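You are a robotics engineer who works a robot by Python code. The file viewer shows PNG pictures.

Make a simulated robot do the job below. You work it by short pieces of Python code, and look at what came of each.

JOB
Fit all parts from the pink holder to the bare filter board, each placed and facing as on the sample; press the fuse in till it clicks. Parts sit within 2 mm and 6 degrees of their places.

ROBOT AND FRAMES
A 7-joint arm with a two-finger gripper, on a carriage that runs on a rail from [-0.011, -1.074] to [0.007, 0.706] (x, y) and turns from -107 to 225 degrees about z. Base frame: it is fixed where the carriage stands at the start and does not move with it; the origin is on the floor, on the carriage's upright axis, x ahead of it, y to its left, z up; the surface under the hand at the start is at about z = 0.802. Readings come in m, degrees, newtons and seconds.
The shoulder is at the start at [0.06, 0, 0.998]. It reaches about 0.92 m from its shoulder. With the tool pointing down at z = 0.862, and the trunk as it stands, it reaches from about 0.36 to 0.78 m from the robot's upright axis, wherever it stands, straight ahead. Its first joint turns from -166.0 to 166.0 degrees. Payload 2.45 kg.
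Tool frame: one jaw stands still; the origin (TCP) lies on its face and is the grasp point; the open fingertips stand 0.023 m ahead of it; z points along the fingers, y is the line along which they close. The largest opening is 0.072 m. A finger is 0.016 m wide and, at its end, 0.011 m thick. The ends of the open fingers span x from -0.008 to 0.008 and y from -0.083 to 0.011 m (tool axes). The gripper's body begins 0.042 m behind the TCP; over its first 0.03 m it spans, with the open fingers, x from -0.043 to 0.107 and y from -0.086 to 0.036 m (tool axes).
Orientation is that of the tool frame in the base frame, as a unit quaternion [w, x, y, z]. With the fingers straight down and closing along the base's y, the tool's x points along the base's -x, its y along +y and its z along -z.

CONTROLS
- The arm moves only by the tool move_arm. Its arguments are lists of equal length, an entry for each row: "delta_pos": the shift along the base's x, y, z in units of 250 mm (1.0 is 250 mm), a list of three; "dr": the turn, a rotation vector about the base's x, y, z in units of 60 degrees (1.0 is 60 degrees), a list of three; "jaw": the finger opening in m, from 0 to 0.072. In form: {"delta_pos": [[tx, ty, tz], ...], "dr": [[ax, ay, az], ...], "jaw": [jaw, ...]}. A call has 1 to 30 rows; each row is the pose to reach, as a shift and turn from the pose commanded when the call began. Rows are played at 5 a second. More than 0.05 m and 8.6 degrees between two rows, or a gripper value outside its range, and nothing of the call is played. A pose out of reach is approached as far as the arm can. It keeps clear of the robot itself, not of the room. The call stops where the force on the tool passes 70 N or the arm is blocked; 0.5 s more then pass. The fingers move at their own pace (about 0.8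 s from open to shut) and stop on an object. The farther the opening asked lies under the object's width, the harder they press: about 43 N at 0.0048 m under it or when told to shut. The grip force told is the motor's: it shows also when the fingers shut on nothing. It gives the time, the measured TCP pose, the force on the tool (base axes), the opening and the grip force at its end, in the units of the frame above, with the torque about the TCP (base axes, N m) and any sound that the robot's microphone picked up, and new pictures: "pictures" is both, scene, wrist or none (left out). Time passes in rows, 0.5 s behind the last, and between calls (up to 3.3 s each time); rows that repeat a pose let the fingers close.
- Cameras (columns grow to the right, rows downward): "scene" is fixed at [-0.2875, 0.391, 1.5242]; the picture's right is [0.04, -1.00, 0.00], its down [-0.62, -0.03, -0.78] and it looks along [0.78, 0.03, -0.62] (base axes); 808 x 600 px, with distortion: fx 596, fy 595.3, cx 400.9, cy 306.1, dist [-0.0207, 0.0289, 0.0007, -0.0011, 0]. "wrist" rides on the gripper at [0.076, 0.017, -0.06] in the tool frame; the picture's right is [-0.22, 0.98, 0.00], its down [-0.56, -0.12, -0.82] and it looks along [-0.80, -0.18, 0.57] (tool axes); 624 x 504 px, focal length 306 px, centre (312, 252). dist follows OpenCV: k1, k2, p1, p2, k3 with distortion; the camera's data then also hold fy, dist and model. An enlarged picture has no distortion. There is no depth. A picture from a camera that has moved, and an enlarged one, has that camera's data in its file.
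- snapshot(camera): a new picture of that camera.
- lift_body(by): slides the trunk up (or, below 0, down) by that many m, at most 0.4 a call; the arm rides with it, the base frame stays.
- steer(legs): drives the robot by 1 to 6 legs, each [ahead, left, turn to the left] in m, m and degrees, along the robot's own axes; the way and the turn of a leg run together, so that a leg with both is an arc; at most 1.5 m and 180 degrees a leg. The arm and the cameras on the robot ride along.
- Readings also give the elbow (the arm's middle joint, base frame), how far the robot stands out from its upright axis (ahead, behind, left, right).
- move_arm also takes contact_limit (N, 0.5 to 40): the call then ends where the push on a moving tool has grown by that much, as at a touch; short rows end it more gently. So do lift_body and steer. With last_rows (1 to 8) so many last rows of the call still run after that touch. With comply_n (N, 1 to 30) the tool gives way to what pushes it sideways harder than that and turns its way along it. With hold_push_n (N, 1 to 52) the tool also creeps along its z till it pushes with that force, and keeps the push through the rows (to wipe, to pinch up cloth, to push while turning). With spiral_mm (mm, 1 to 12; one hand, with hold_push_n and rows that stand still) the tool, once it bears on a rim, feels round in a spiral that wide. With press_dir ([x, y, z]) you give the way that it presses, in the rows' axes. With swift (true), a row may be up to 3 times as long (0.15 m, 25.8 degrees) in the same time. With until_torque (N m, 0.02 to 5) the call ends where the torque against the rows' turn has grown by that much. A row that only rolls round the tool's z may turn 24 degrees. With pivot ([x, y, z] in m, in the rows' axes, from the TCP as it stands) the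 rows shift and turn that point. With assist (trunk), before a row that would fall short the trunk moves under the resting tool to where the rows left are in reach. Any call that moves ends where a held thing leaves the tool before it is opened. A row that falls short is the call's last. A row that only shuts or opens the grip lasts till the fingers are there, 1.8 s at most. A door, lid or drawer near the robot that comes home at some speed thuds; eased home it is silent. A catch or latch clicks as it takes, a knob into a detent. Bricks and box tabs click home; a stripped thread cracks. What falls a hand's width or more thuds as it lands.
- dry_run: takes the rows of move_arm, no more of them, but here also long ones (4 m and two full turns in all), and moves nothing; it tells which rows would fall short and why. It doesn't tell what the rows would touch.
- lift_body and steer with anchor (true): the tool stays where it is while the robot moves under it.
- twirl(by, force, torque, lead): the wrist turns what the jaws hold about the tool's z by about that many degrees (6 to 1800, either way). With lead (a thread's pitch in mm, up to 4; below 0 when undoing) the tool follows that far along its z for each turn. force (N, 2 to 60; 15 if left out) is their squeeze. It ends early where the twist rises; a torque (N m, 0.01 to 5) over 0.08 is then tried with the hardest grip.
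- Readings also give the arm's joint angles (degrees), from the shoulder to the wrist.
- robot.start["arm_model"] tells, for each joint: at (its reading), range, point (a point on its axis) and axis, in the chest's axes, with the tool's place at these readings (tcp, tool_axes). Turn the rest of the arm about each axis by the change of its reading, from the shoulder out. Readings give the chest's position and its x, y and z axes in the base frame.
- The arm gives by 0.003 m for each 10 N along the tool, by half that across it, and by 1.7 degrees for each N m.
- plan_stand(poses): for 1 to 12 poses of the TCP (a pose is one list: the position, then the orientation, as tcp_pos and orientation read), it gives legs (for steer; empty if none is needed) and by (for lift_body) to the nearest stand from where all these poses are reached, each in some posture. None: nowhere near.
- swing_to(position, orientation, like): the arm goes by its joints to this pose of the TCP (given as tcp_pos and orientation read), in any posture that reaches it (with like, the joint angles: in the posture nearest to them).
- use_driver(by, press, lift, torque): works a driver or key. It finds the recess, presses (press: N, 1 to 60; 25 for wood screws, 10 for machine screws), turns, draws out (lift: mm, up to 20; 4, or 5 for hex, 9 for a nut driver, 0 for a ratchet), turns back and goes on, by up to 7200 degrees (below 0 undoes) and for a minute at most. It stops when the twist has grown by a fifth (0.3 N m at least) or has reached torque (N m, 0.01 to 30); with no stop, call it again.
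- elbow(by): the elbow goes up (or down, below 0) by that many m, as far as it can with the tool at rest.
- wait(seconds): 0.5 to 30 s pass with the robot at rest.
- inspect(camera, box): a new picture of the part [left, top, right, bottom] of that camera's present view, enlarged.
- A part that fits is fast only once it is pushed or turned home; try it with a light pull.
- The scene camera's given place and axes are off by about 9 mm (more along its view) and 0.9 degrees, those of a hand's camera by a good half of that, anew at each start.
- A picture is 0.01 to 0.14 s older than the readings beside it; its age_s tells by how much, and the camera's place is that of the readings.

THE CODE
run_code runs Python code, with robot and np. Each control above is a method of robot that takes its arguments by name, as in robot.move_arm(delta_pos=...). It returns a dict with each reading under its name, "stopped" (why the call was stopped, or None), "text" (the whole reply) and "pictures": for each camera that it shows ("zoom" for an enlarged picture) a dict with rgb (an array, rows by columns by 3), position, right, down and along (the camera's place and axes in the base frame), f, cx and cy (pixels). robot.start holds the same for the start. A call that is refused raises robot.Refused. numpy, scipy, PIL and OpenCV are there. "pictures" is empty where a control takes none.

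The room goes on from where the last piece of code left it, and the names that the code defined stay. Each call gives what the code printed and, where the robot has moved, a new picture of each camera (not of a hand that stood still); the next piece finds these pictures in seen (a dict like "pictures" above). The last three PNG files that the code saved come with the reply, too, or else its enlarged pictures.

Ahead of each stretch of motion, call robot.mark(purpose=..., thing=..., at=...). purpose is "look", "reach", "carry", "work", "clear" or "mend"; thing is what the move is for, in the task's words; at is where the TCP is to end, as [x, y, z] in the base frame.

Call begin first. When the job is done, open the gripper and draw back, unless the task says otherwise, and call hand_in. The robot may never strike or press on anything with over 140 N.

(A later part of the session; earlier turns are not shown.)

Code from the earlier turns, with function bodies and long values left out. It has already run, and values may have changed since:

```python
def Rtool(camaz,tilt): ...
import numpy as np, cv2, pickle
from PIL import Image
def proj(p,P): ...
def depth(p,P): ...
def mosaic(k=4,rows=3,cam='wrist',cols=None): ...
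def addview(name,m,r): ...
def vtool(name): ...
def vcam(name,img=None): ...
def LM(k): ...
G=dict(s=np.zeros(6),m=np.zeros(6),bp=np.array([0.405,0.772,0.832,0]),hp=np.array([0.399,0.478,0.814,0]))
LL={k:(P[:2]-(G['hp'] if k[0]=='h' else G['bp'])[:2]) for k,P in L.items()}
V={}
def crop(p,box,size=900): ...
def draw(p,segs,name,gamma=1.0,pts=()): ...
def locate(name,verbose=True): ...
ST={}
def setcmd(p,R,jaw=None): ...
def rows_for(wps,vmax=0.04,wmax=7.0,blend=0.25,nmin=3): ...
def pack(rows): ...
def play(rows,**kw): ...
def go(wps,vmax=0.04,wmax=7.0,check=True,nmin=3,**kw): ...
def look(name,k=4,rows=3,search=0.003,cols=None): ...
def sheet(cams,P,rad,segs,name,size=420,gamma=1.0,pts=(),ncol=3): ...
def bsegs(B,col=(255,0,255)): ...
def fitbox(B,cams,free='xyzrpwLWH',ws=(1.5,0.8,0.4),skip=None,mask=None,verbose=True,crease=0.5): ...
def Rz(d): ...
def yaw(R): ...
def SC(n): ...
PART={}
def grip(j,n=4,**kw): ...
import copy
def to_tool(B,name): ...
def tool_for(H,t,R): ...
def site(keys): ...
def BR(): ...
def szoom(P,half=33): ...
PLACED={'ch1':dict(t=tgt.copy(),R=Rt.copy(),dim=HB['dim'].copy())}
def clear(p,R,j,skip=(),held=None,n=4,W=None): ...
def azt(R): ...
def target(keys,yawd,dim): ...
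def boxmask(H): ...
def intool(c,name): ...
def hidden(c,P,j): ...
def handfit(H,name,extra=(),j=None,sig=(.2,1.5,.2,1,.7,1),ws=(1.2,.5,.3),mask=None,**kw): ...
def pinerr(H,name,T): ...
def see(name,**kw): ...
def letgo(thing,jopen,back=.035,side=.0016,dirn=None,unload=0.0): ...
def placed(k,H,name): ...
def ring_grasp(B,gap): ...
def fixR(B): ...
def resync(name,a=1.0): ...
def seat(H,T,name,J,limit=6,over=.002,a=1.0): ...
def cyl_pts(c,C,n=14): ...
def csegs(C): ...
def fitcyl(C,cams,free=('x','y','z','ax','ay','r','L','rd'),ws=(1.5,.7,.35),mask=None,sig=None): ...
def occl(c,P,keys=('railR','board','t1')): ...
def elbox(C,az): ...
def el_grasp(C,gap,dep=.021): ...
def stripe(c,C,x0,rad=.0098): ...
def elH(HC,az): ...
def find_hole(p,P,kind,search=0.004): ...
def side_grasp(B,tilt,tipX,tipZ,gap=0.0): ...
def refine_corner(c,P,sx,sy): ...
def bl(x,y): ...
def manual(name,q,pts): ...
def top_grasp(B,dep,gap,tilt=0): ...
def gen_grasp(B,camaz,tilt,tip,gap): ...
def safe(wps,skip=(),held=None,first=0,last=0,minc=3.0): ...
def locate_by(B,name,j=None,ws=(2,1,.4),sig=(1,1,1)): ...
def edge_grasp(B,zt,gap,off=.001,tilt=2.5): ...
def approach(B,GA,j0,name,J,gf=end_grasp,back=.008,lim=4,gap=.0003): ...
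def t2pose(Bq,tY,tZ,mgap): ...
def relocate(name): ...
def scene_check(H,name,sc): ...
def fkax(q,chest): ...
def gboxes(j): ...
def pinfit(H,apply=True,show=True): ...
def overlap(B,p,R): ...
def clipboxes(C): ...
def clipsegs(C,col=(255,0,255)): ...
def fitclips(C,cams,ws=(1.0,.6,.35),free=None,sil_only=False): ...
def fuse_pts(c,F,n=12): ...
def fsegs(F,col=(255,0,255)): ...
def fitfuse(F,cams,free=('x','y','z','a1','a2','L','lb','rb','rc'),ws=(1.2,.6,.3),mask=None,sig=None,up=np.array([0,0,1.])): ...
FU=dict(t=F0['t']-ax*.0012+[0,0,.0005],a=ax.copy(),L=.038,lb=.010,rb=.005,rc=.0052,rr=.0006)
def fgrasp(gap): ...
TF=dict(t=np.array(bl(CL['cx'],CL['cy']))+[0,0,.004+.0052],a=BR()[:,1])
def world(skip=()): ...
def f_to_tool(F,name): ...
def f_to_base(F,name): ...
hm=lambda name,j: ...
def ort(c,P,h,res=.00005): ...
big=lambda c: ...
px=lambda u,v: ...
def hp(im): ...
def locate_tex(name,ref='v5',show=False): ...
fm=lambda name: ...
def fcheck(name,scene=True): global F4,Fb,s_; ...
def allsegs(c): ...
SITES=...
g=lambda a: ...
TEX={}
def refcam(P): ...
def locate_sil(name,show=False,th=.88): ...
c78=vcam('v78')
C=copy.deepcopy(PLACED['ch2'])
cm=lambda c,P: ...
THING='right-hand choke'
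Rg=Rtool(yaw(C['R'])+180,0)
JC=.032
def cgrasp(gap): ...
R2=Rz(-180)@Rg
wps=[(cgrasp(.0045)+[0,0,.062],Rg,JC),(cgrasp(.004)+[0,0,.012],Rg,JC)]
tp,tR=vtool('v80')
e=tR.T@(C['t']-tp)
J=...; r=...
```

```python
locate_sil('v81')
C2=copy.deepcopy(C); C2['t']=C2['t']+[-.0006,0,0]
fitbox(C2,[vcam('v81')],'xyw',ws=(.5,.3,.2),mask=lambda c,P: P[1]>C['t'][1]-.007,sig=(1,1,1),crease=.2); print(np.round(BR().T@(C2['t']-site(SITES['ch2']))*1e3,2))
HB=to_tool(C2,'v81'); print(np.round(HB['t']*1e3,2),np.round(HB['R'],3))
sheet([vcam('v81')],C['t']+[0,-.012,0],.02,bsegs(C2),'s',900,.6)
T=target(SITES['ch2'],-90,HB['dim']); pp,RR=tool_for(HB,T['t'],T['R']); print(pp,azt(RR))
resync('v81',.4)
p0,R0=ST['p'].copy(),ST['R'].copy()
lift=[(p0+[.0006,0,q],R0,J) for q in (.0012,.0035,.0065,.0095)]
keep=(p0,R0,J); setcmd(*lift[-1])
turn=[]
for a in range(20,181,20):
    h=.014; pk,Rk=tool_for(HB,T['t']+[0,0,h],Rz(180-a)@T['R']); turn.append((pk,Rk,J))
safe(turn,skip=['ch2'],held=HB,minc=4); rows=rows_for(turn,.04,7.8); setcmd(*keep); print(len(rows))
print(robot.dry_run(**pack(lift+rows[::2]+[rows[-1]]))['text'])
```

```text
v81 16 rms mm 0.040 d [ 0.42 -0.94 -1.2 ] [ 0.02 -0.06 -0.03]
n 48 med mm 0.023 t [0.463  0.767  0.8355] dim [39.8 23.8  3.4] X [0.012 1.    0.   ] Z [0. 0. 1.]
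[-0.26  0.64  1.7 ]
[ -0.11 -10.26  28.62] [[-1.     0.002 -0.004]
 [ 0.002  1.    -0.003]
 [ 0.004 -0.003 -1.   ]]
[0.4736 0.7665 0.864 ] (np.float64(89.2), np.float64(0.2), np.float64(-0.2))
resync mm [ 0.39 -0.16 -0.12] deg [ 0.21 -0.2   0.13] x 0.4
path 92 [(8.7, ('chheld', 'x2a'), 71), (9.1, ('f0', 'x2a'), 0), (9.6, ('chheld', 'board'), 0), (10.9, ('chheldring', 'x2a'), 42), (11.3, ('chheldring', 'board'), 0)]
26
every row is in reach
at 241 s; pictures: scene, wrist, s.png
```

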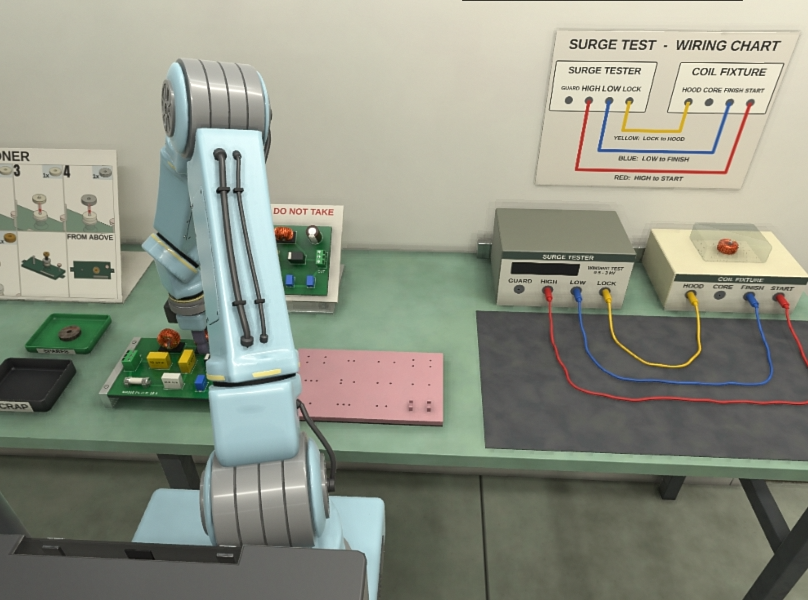

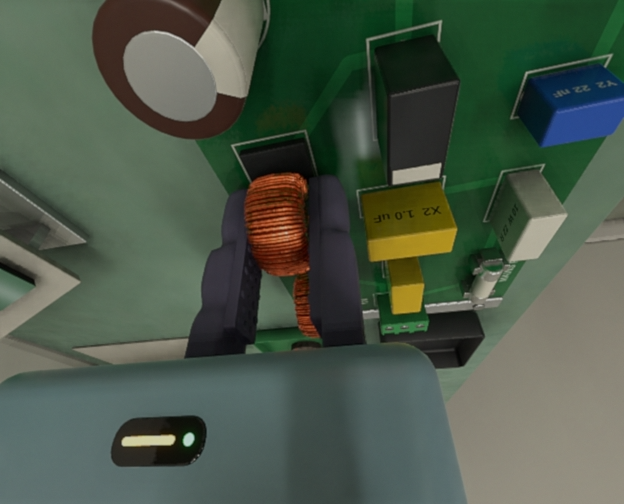

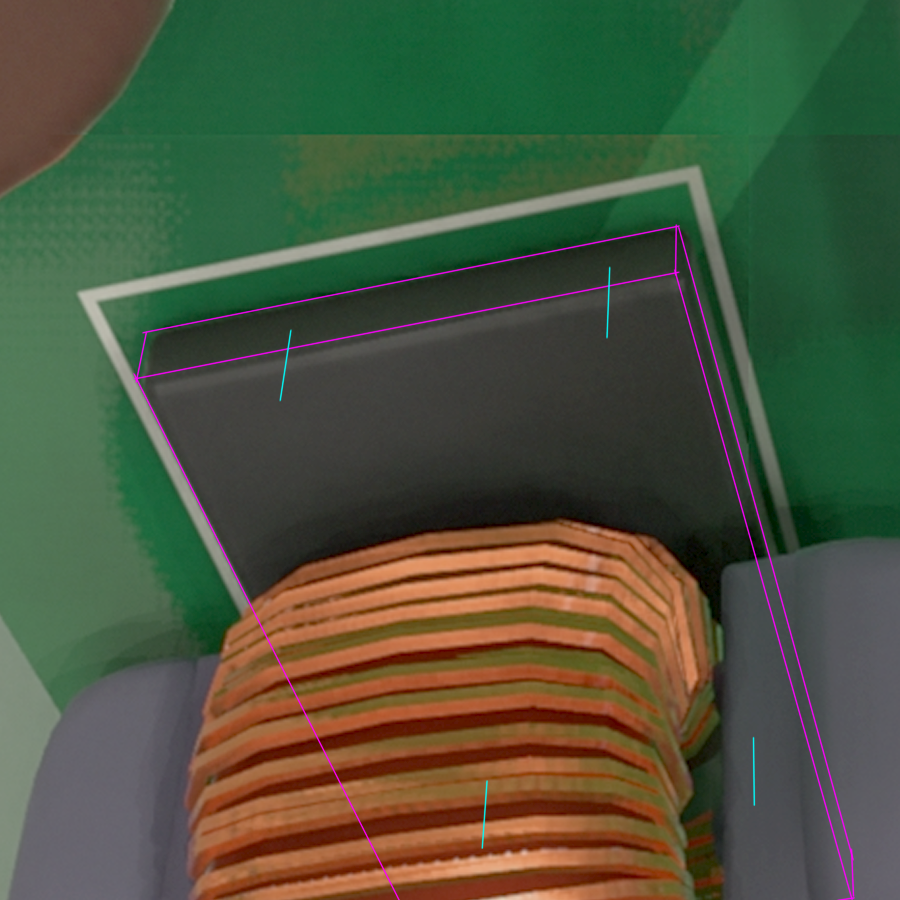

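```python
HB['t'][1]=-.0099; pp,RR=tool_for(HB,T['t'],T['R'])
robot.mark(purpose='mend',thing=THING,at=(pp+[0,0,.014]).tolist())
r=play(lift,contact_limit=7)
if not r['stopped']:
    turn=[(*tool_for(HB,T['t']+[0,0,.014],Rz(180-a)@T['R']),J) for a in range(20,181,20)]
    r=go(turn,wmax=7.8,check=False)
    look('v82'); locate_sil('v82',show=True)
    Bh=pinerr(HB,'v82',T)
    sheet([vcam('v82')],T['t']+[0,.008,.006],.03,bsegs(Bh),'s',900,.7,pts=[LM(k) for k in SITES['ch2']])
```

```text
t 242.1 tcp [0.4513, 0.7673, 0.8749] off cmd mm [-1.7  0.2  1.3] deg [0.1 0.1 0. ] F [0.0, 1.2, 0.9] w 0.0192 gf 25.4 q [-11.4, 34.7, 24.1, 117.9, -35.2, 37.4, -45.6] stopped None
   extra {"joints allow a turn about the tool's z of": [360.0, -150.0]}
t 247.6 tcp [0.4733, 0.766, 0.879] off cmd mm [ 0.1 -0.5  1. ] deg [ 0.1 -0.3  0.1] F [0.2, 0.0, -1.2] w 0.0192 gf 25.5 q [-46.2, 35.7, -23.8, 114.1, 13.5, 40.6, 86.3] stopped None
   extra {"joints allow a turn about the tool's z of": [190.0, -320.0]}
v82 11 holes; offset mm [-0.1355  0.7357  0.    ] sd [0.049  0.1678 0.    ]
v82 11 rms mm 0.014 d [ 0.13 -0.55 -0.11] [-0.01  0.08  0.04]
{'tch1-1-1': ([0.08, -0.05], 0.97), 'tch2+1-1': ([-0.02, -0.03], 0.99), 'tch2+1+1': ([0.03, 0.01], 0.98), 'tx2a-1+1': ([0.05, -0.01], 0.96), 'tx2a+1-1': ([0.1, -0.03], 0.98), 'tx2a+1+1': ([0.0, 0.01], 0.97), 'tx2b+1+1': ([0.01, -0.05], 0.98), 'trec+1-1': ([-0.02, -0.02], 0.97), 'trec+1+1': ([-0.05, -0.02], 0.99), 'tres-1+1': ([-0.03, -0.02], 0.99), 'ty2a-1+1': ([0.06, -0.02], 1.0), 'ty2a+1-1': ([0.07, -0.03], 1.0), 'ty2a+1+1': ([0.0, -0.04], 0.99), 'ty2b-1+1': ([0.05, -0.03], 1.0), 'ty2b+1-1': ([0.0, -0.05], 0.99), 'ty2b+1+1': ([0.04, -0.01], 0.99)}
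v82 27 rms mm 0.026 d [ 0.1  -0.54 -0.13] [-0.02  0.07  0.04]
pin tips - holes mm [ 0.26 -0.22 10.01] [ 0.26 -0.16 10.08] [ 0.39 -0.22  9.99] [ 0.39 -0.16 10.06] | deg [ 0.03 -0.25  0.24]
at 248 s; pictures: scene, wrist, _.png, s.png
```

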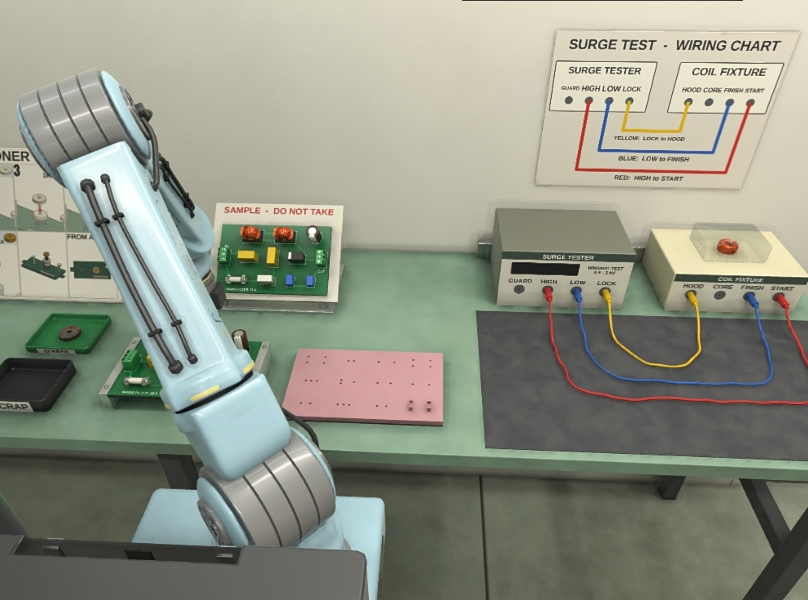

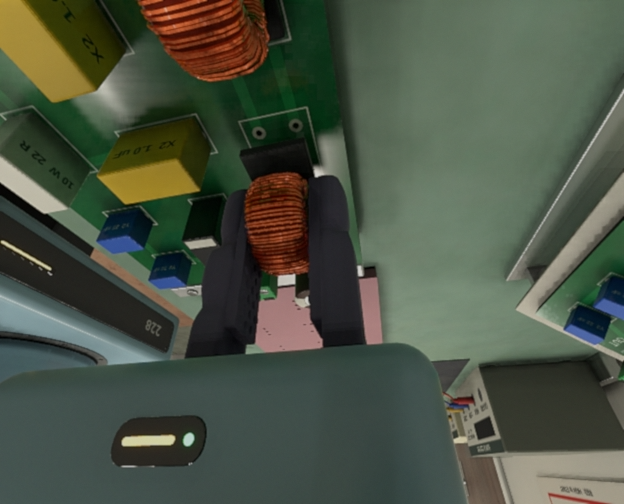

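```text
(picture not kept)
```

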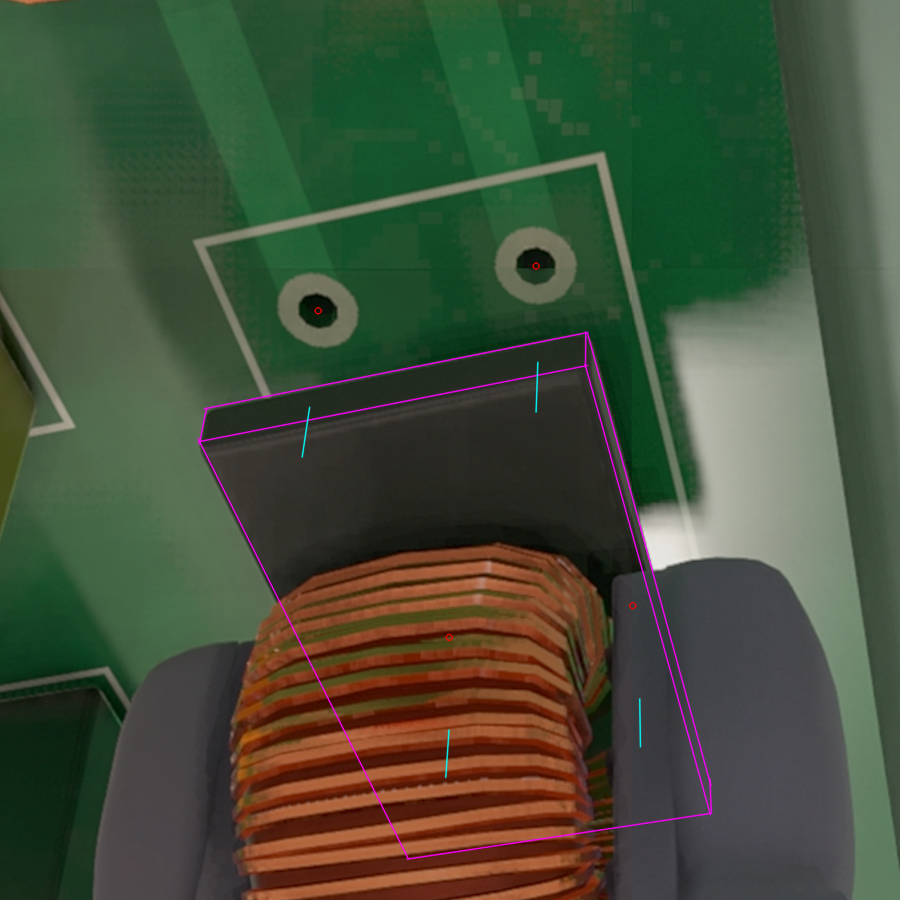

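```python
resync('v82',.5)
robot.mark(purpose='mend',thing=THING,at=pp.tolist())
r=go([(pp+[0,0,.008],RR,J)],vmax=.004,check=False)
look('v83'); locate_sil('v83')
Bh=pinerr(HB,'v83',T); e=(Bh['t']-T['t'])[:2]
sheet([vcam('v83')],T['t']+[0,.008,.006],.03,bsegs(Bh),'s',900,.7,pts=[LM(k) for k in SITES['ch2']])
```

```text
resync mm [ 0.17 -0.17  1.08] deg [ 0.03 -0.25  0.24] x 0.5
t 248.8 tcp [0.4725, 0.7653, 0.8723] off cmd mm [-0.7 -1.2  0.3] deg [-0.  0. -0.] F [-0.3, 1.0, -1.3] w 0.0192 gf 25.2 q [-44.9, 36.2, -22.1, 114.2, 13.0, 39.6, 87.4] stopped None
   extra {"joints allow a turn about the tool's z of": [190.0, -320.0]}
v83 6 holes; offset mm [-0.3061  0.2573  0.    ] sd [0.0673 0.0516 0.    ]
v83 6 rms mm 0.011 d [0.67 0.53 0.22] [-0.02 -0.01 -0.03]
v83 23 rms mm 0.026 d [0.93 0.43 0.22] [-0.02  0.01 -0.09]
pin tips - holes mm [-0.04 -0.84  2.6 ] [-0.04 -0.87  2.58] [-0.09 -0.84  2.61] [-0.09 -0.86  2.59] | deg [-0.02  0.06 -0.09]
at 249 s; pictures: scene, wrist, _.png, s.png
```

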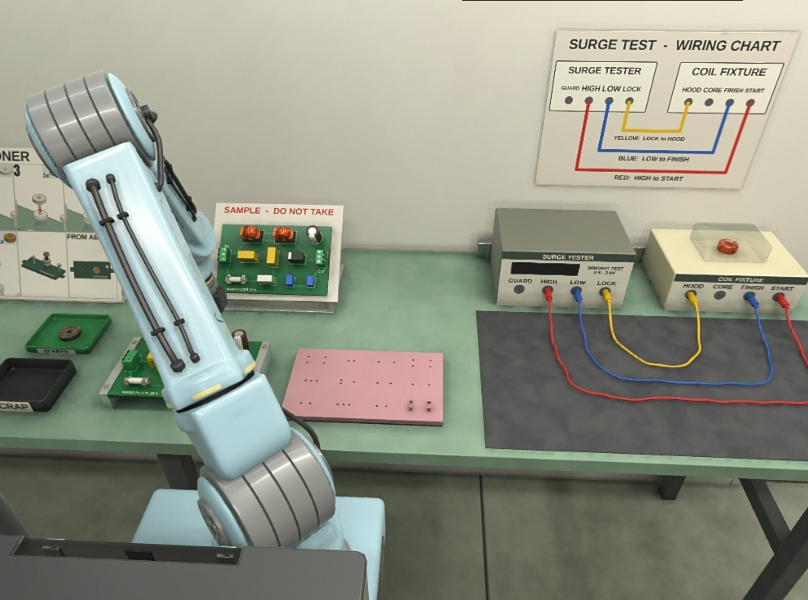

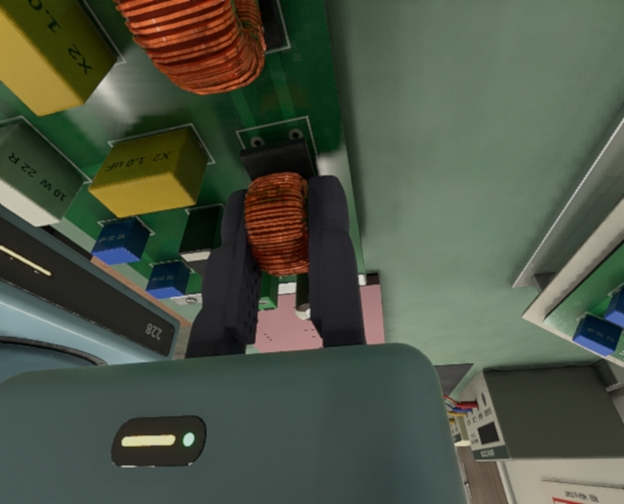

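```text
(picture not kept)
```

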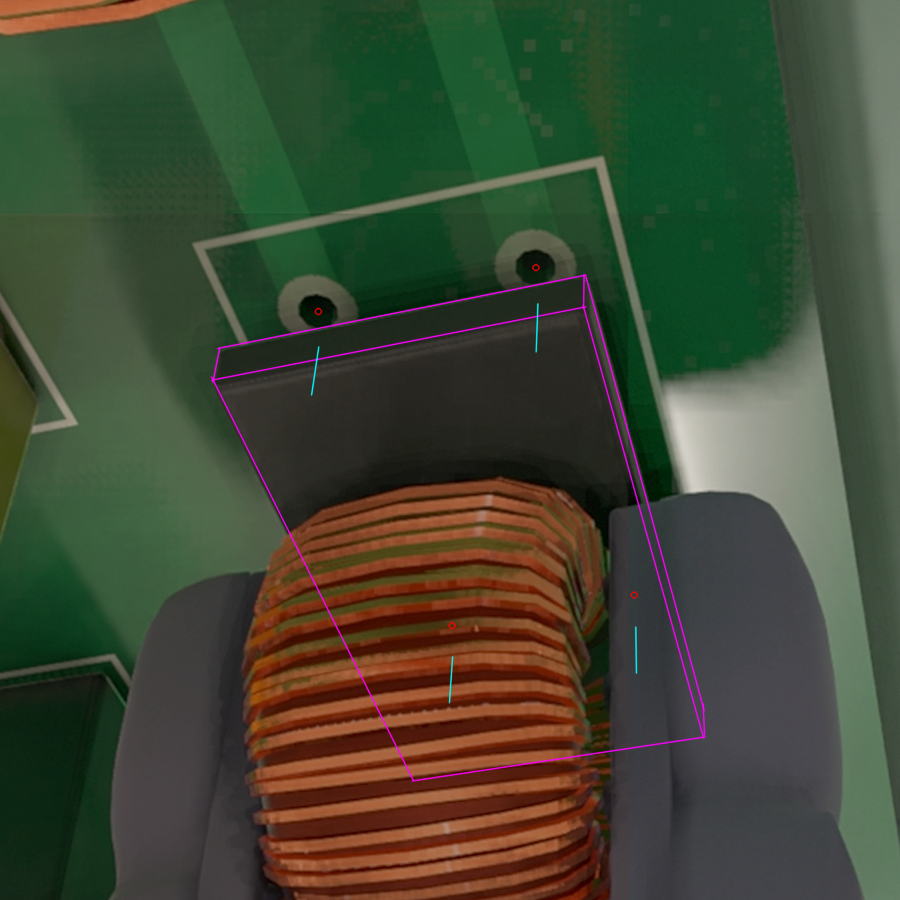

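```python
r=seat(HB,T,'v83',J,limit=5,over=.0025,a=.65)
look('v84'); locate_sil('v84')
Bh=pinerr(HB,'v84',T)
sheet([vcam('v84')],T['t']+[0,.008,.006],.03,bsegs(Bh),'s',900,.7)
```

```text
resync mm [-0.03 -0.86 -0.41] deg [-0.02  0.06 -0.09] x 0.65
t 251.0 tcp [0.4732, 0.7666, 0.8641] off cmd mm [-0.   0.1  2.6] deg [-0.  0. -0.] F [0.8, 0.0, 3.3] w 0.0192 gf 25.4 q [-44.7, 37.2, -21.6, 114.2, 13.9, 38.6, 87.4] stopped None
   extra {"joints allow a turn about the tool's z of": [190.0, -320.0]}
v84 5 holes; offset mm [ 0.2798 -0.3661  0.    ] sd [0.0427 0.0724 0.    ]
v84 5 rms mm 0.009 d [-0.32 -0.12  0.12] [ 0.05 -0.02 -0.03]
v84 18 rms mm 0.031 d [-0.09 -0.24  0.05] [ 0.04 -0.01 -0.08]
pin tips - holes mm [ 0.12  0.37 -5.04] [ 0.12  0.34 -5.05] [ 0.07  0.37 -5.02] [ 0.07  0.35 -5.02] | deg [-0.05  0.02 -0.11]
at 251 s; pictures: scene, wrist, _.png, s.png
```

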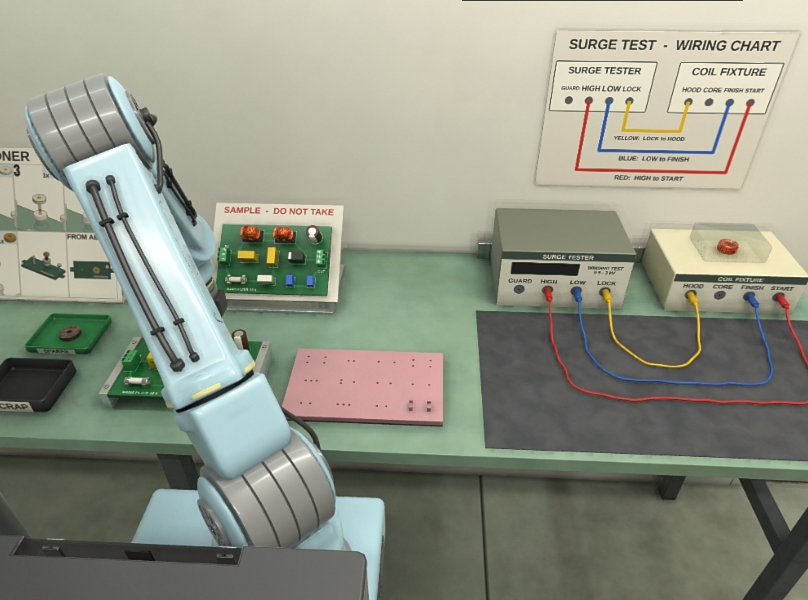

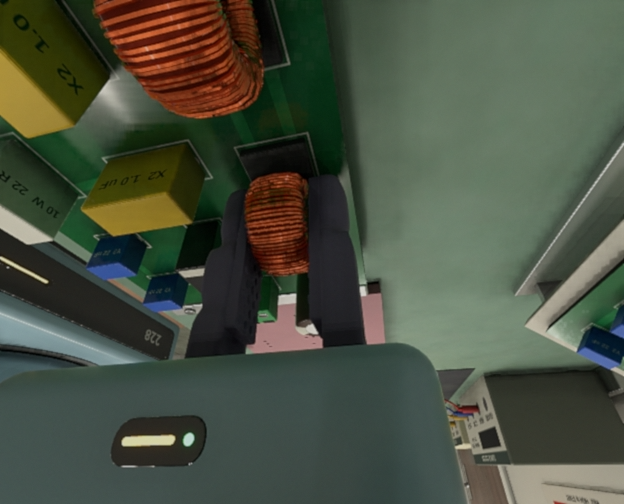

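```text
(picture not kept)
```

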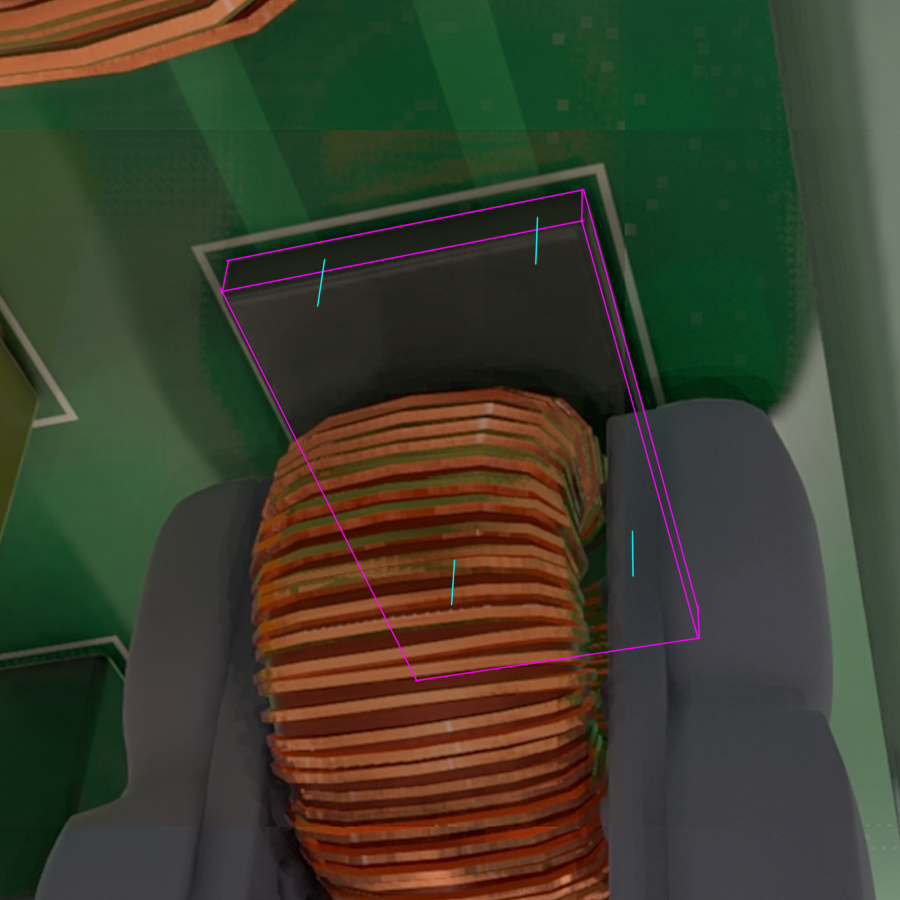

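```python
placed('ch2',HB,'v84')
print(clear(ST['p']+[0,0,.0026],ST['R'],.027,skip=['ch2']))
letgo(THING,.027,back=.05,side=.003,dirn=[0,0,1],unload=.0018)
pe,Re=np.array([.385,.785,1.01]),Rtool(170,0)
wps=[(ST['p']+[-.004,0,.03],ST['R'],.03),(pe,Re,.04)]
safe(wps)
robot.mark(purpose='clear',thing='finished filter board',at=pe.tolist())
r=go(wps)
look('v85'); locate_sil('v85')
m=V['v85']['m']['rgb']; Image.fromarray(np.ascontiguousarray(m[:1000,250:2150][::-1,::-1])).save('s.png')
```

```text
[(4.0, 'm1', 'x2a'), (7.3, 'f0', 'board'), (8.0, 'm1', 'rec'), (30.1, 'body', 'y2a')]
t 252.7 tcp [0.4773, 0.7677, 0.915] off cmd mm [1.1 1.3 1.7] deg [-0.  0. -0.] F [0.5, 0.0, -0.4] w 0.0272 gf 0.0 q [-46.9, 32.4, -24.9, 112.0, 8.1, 46.8, 88.0] stopped None
   extra {"joints allow a turn about the tool's z of": [190.0, -320.0]}
path 47 [(19.6, ('f0', 'ch2ring'), 0), (31.1, ('m0', 'ch2ring'), 2), (32.4, ('m0', 'x2a'), 0), (33.0, ('body', 'ch2ring'), 0), (46.2, ('m0', 'rec'), 2)]
dry: every row is in reach
t 255.9 tcp [0.3856, 0.7863, 1.0114] off cmd mm [0.6 1.3 1.4] deg [ 0.  -0.   0.1] F [0.2, 0.4, -1.4] w 0.0389 gf 0.1 q [-43.8, 13.7, -8.0, 118.8, -12.3, 55.5, 29.2] stopped None
   extra {"joints allow a turn about the tool's z of": [270.0, -240.0]}
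v85 23 holes; offset mm [ 0.5673 -0.7363  0.    ] sd [0.123  0.1542 0.    ]
v85 23 rms mm 0.012 d [-0.18  0.38 -0.32] [ 0.01 -0.07 -0.1 ]
v85 48 rms mm 0.030 d [-0.18  0.43 -0.28] [ 0.01 -0.07 -0.11]
at 256 s; pictures: scene, wrist, _.png, s.png
```

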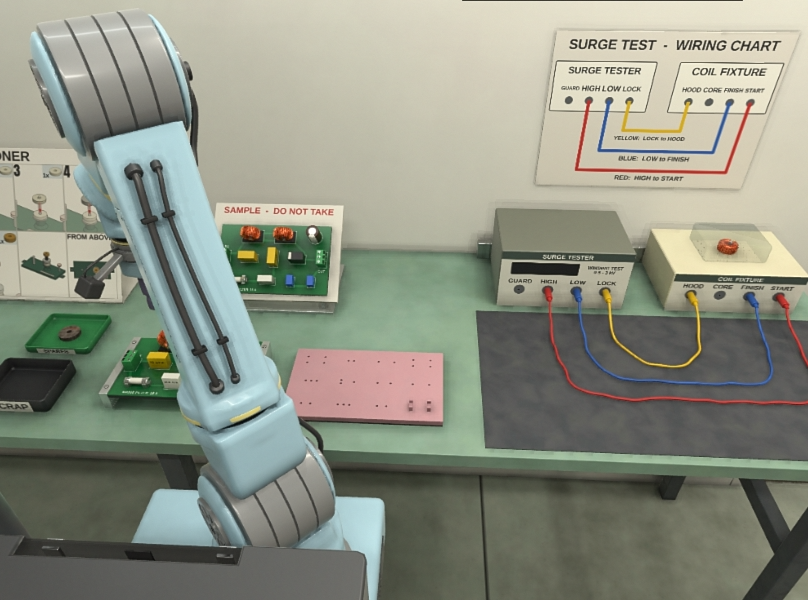

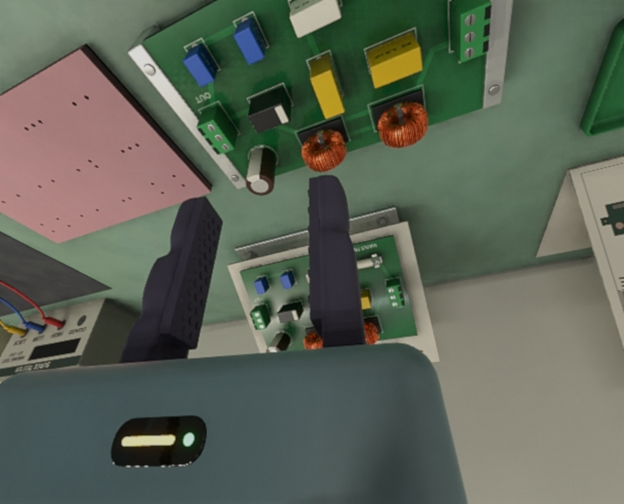

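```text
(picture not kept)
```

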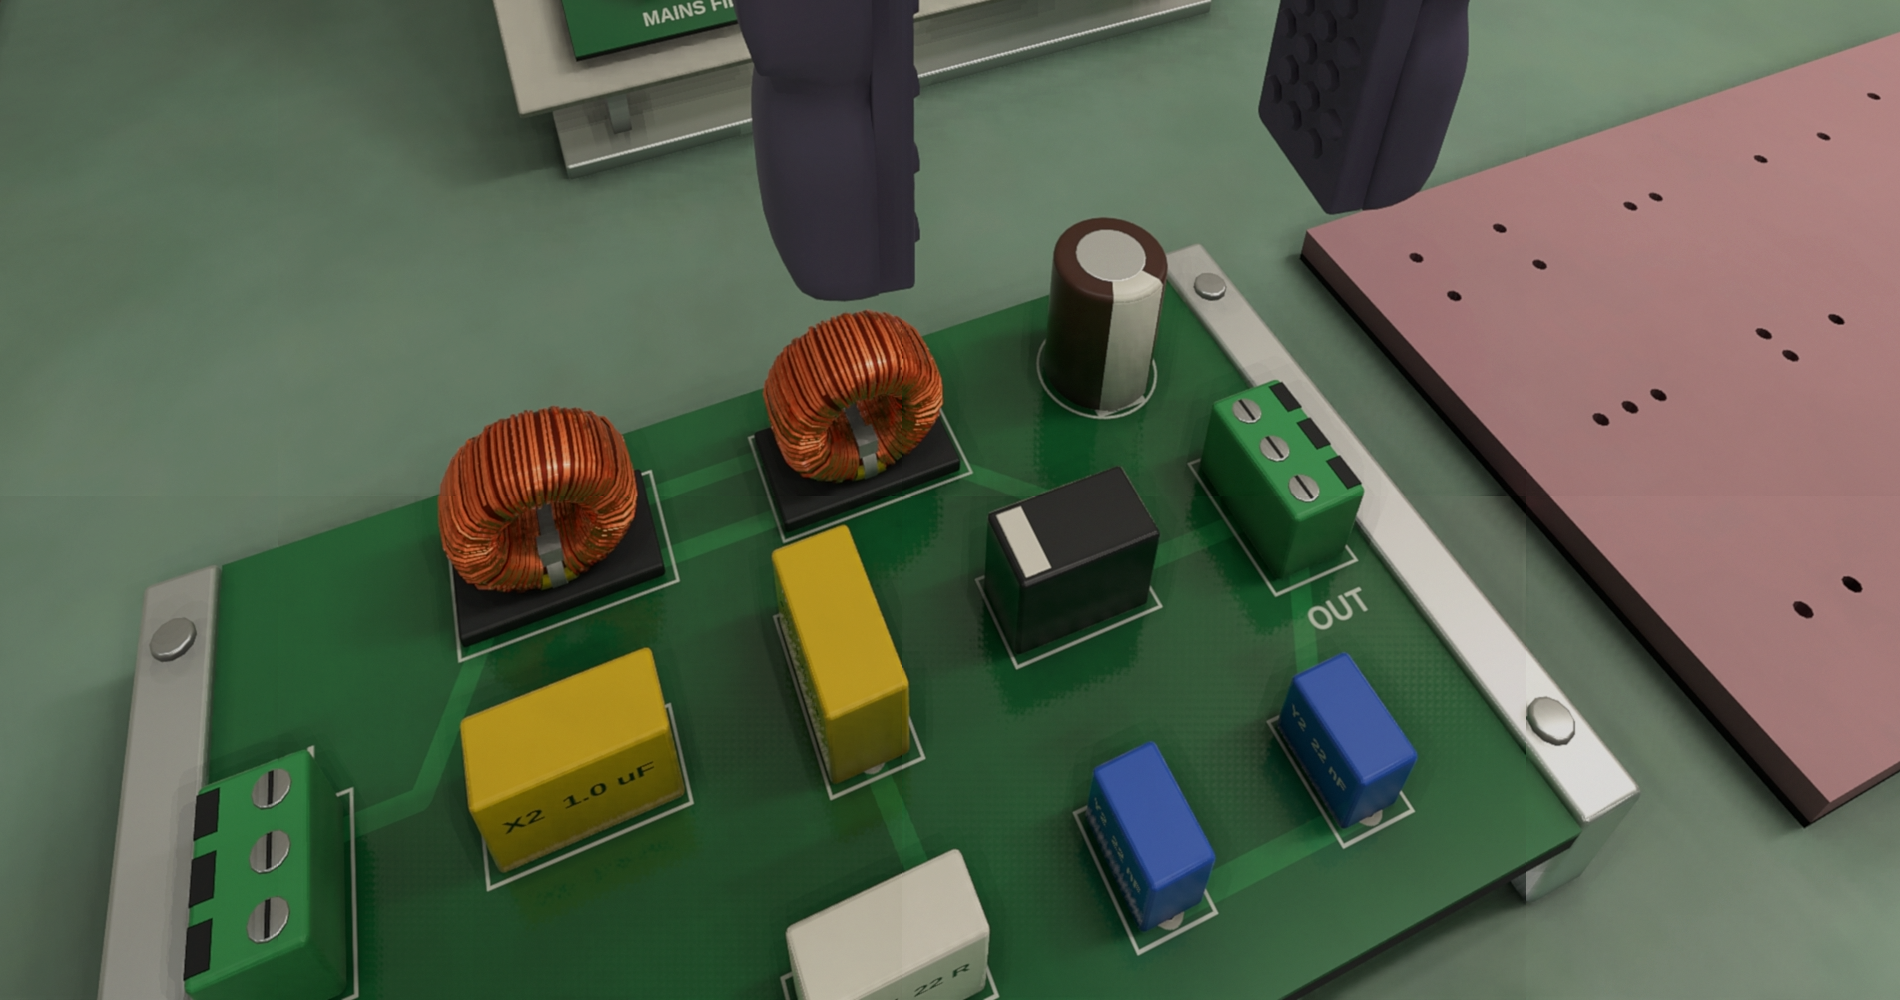

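```python
c85=vcam('v85'); segs=[]
NOM={}
for k,ks in SITES.items():
    Bk=PLACED[k]; cen=site(ks) if k!='rec' else np.array(bl(0,-.04797))
    NOM[k]=dict(t=cen+[0,0,Bk['dim'][2]/2],R=BR()@Rz(round(yaw(Bk['R'])/90)*90),dim=Bk['dim'].copy(),rr=.0006)
CE=dict(t=site(['e1','e2'])+[0,0,PLACED['el']['dim'][2]],a=np.array([0,0,1.]),r=PLACED['el']['dim'][0]/2,L=PLACED['el']['dim'][2],rr=.001)
def allsegs(c):
    s=csegs(CE)(c)
    for k,Bk in NOM.items(): s+=bsegs(Bk)(c)
    return s
q=crop(c85,[650,0,2050,820],1900); Image.fromarray(np.ascontiguousarray(np.array(draw(q,allsegs(q),None,.85,()))[::-1,::-1])).save('s2.png')
E2=copy.deepcopy(CE); fitcyl(E2,[c85,c78],free=('x','y','ax','ay'),ws=(.8,.4)); print('el top offset',np.round((E2['t']-CE['t'])*1e3,2))
s_=szoom(TF['t']+[.02,-.01,0],33); Fz=dict(FU); Fz['t']=TF['t'].copy(); Fz['a']=TF['a'].copy()
Image.fromarray(np.array(draw(s_,fsegs(Fz)(s_)+bsegs(NOM['res'])(s_),None,.9,()))).save('s1.png')
```

```text
n 100 med 0.125 {'t': array([0.4635, 0.7063, 0.8723]), 'a': array([ 0.0233, -0.0107,  0.9997]), 'r': np.float64(0.0118), 'L': np.float64(0.0385), 'rr': np.float64(0.001), 'rd': np.float64(0.0)}
el top offset [-0.02 -0.14  0.  ]
at 256 s; pictures: s2.png, s1.png
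```

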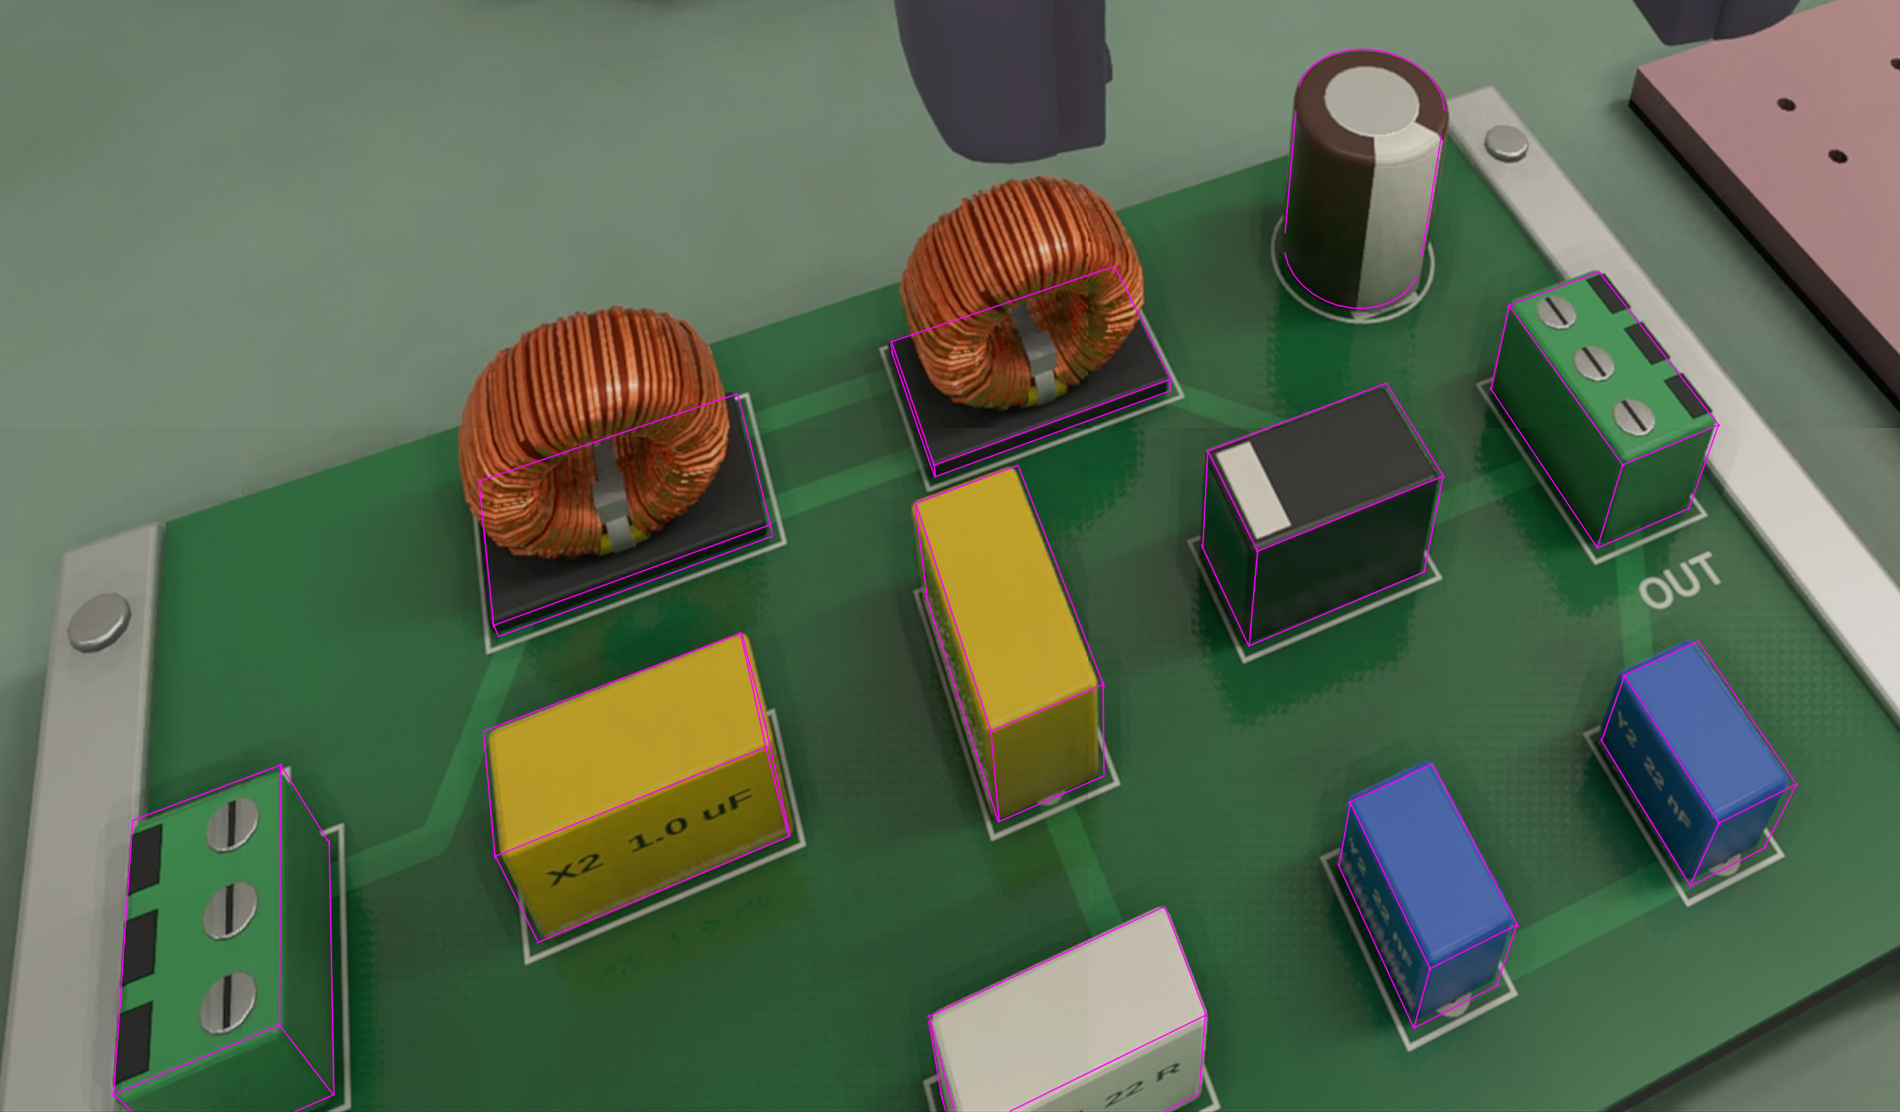

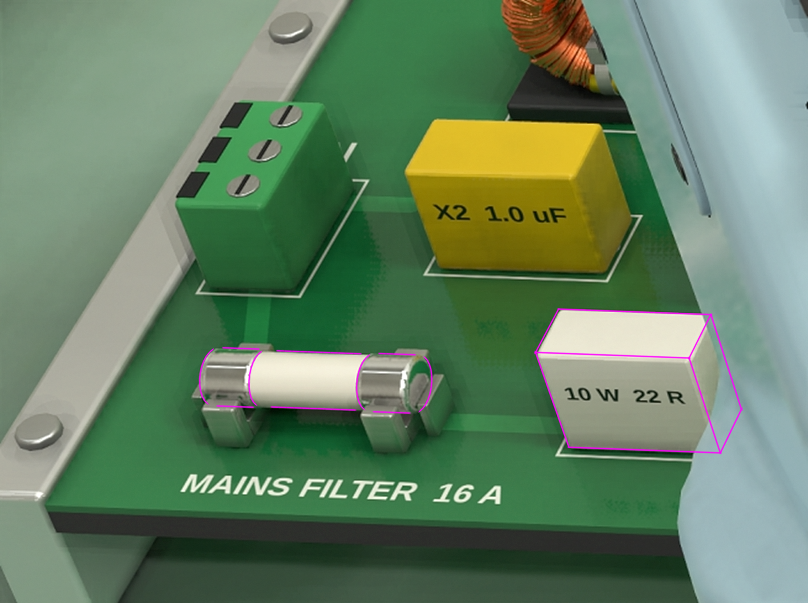

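Request:
hand_in()

```text
Handed in.
```

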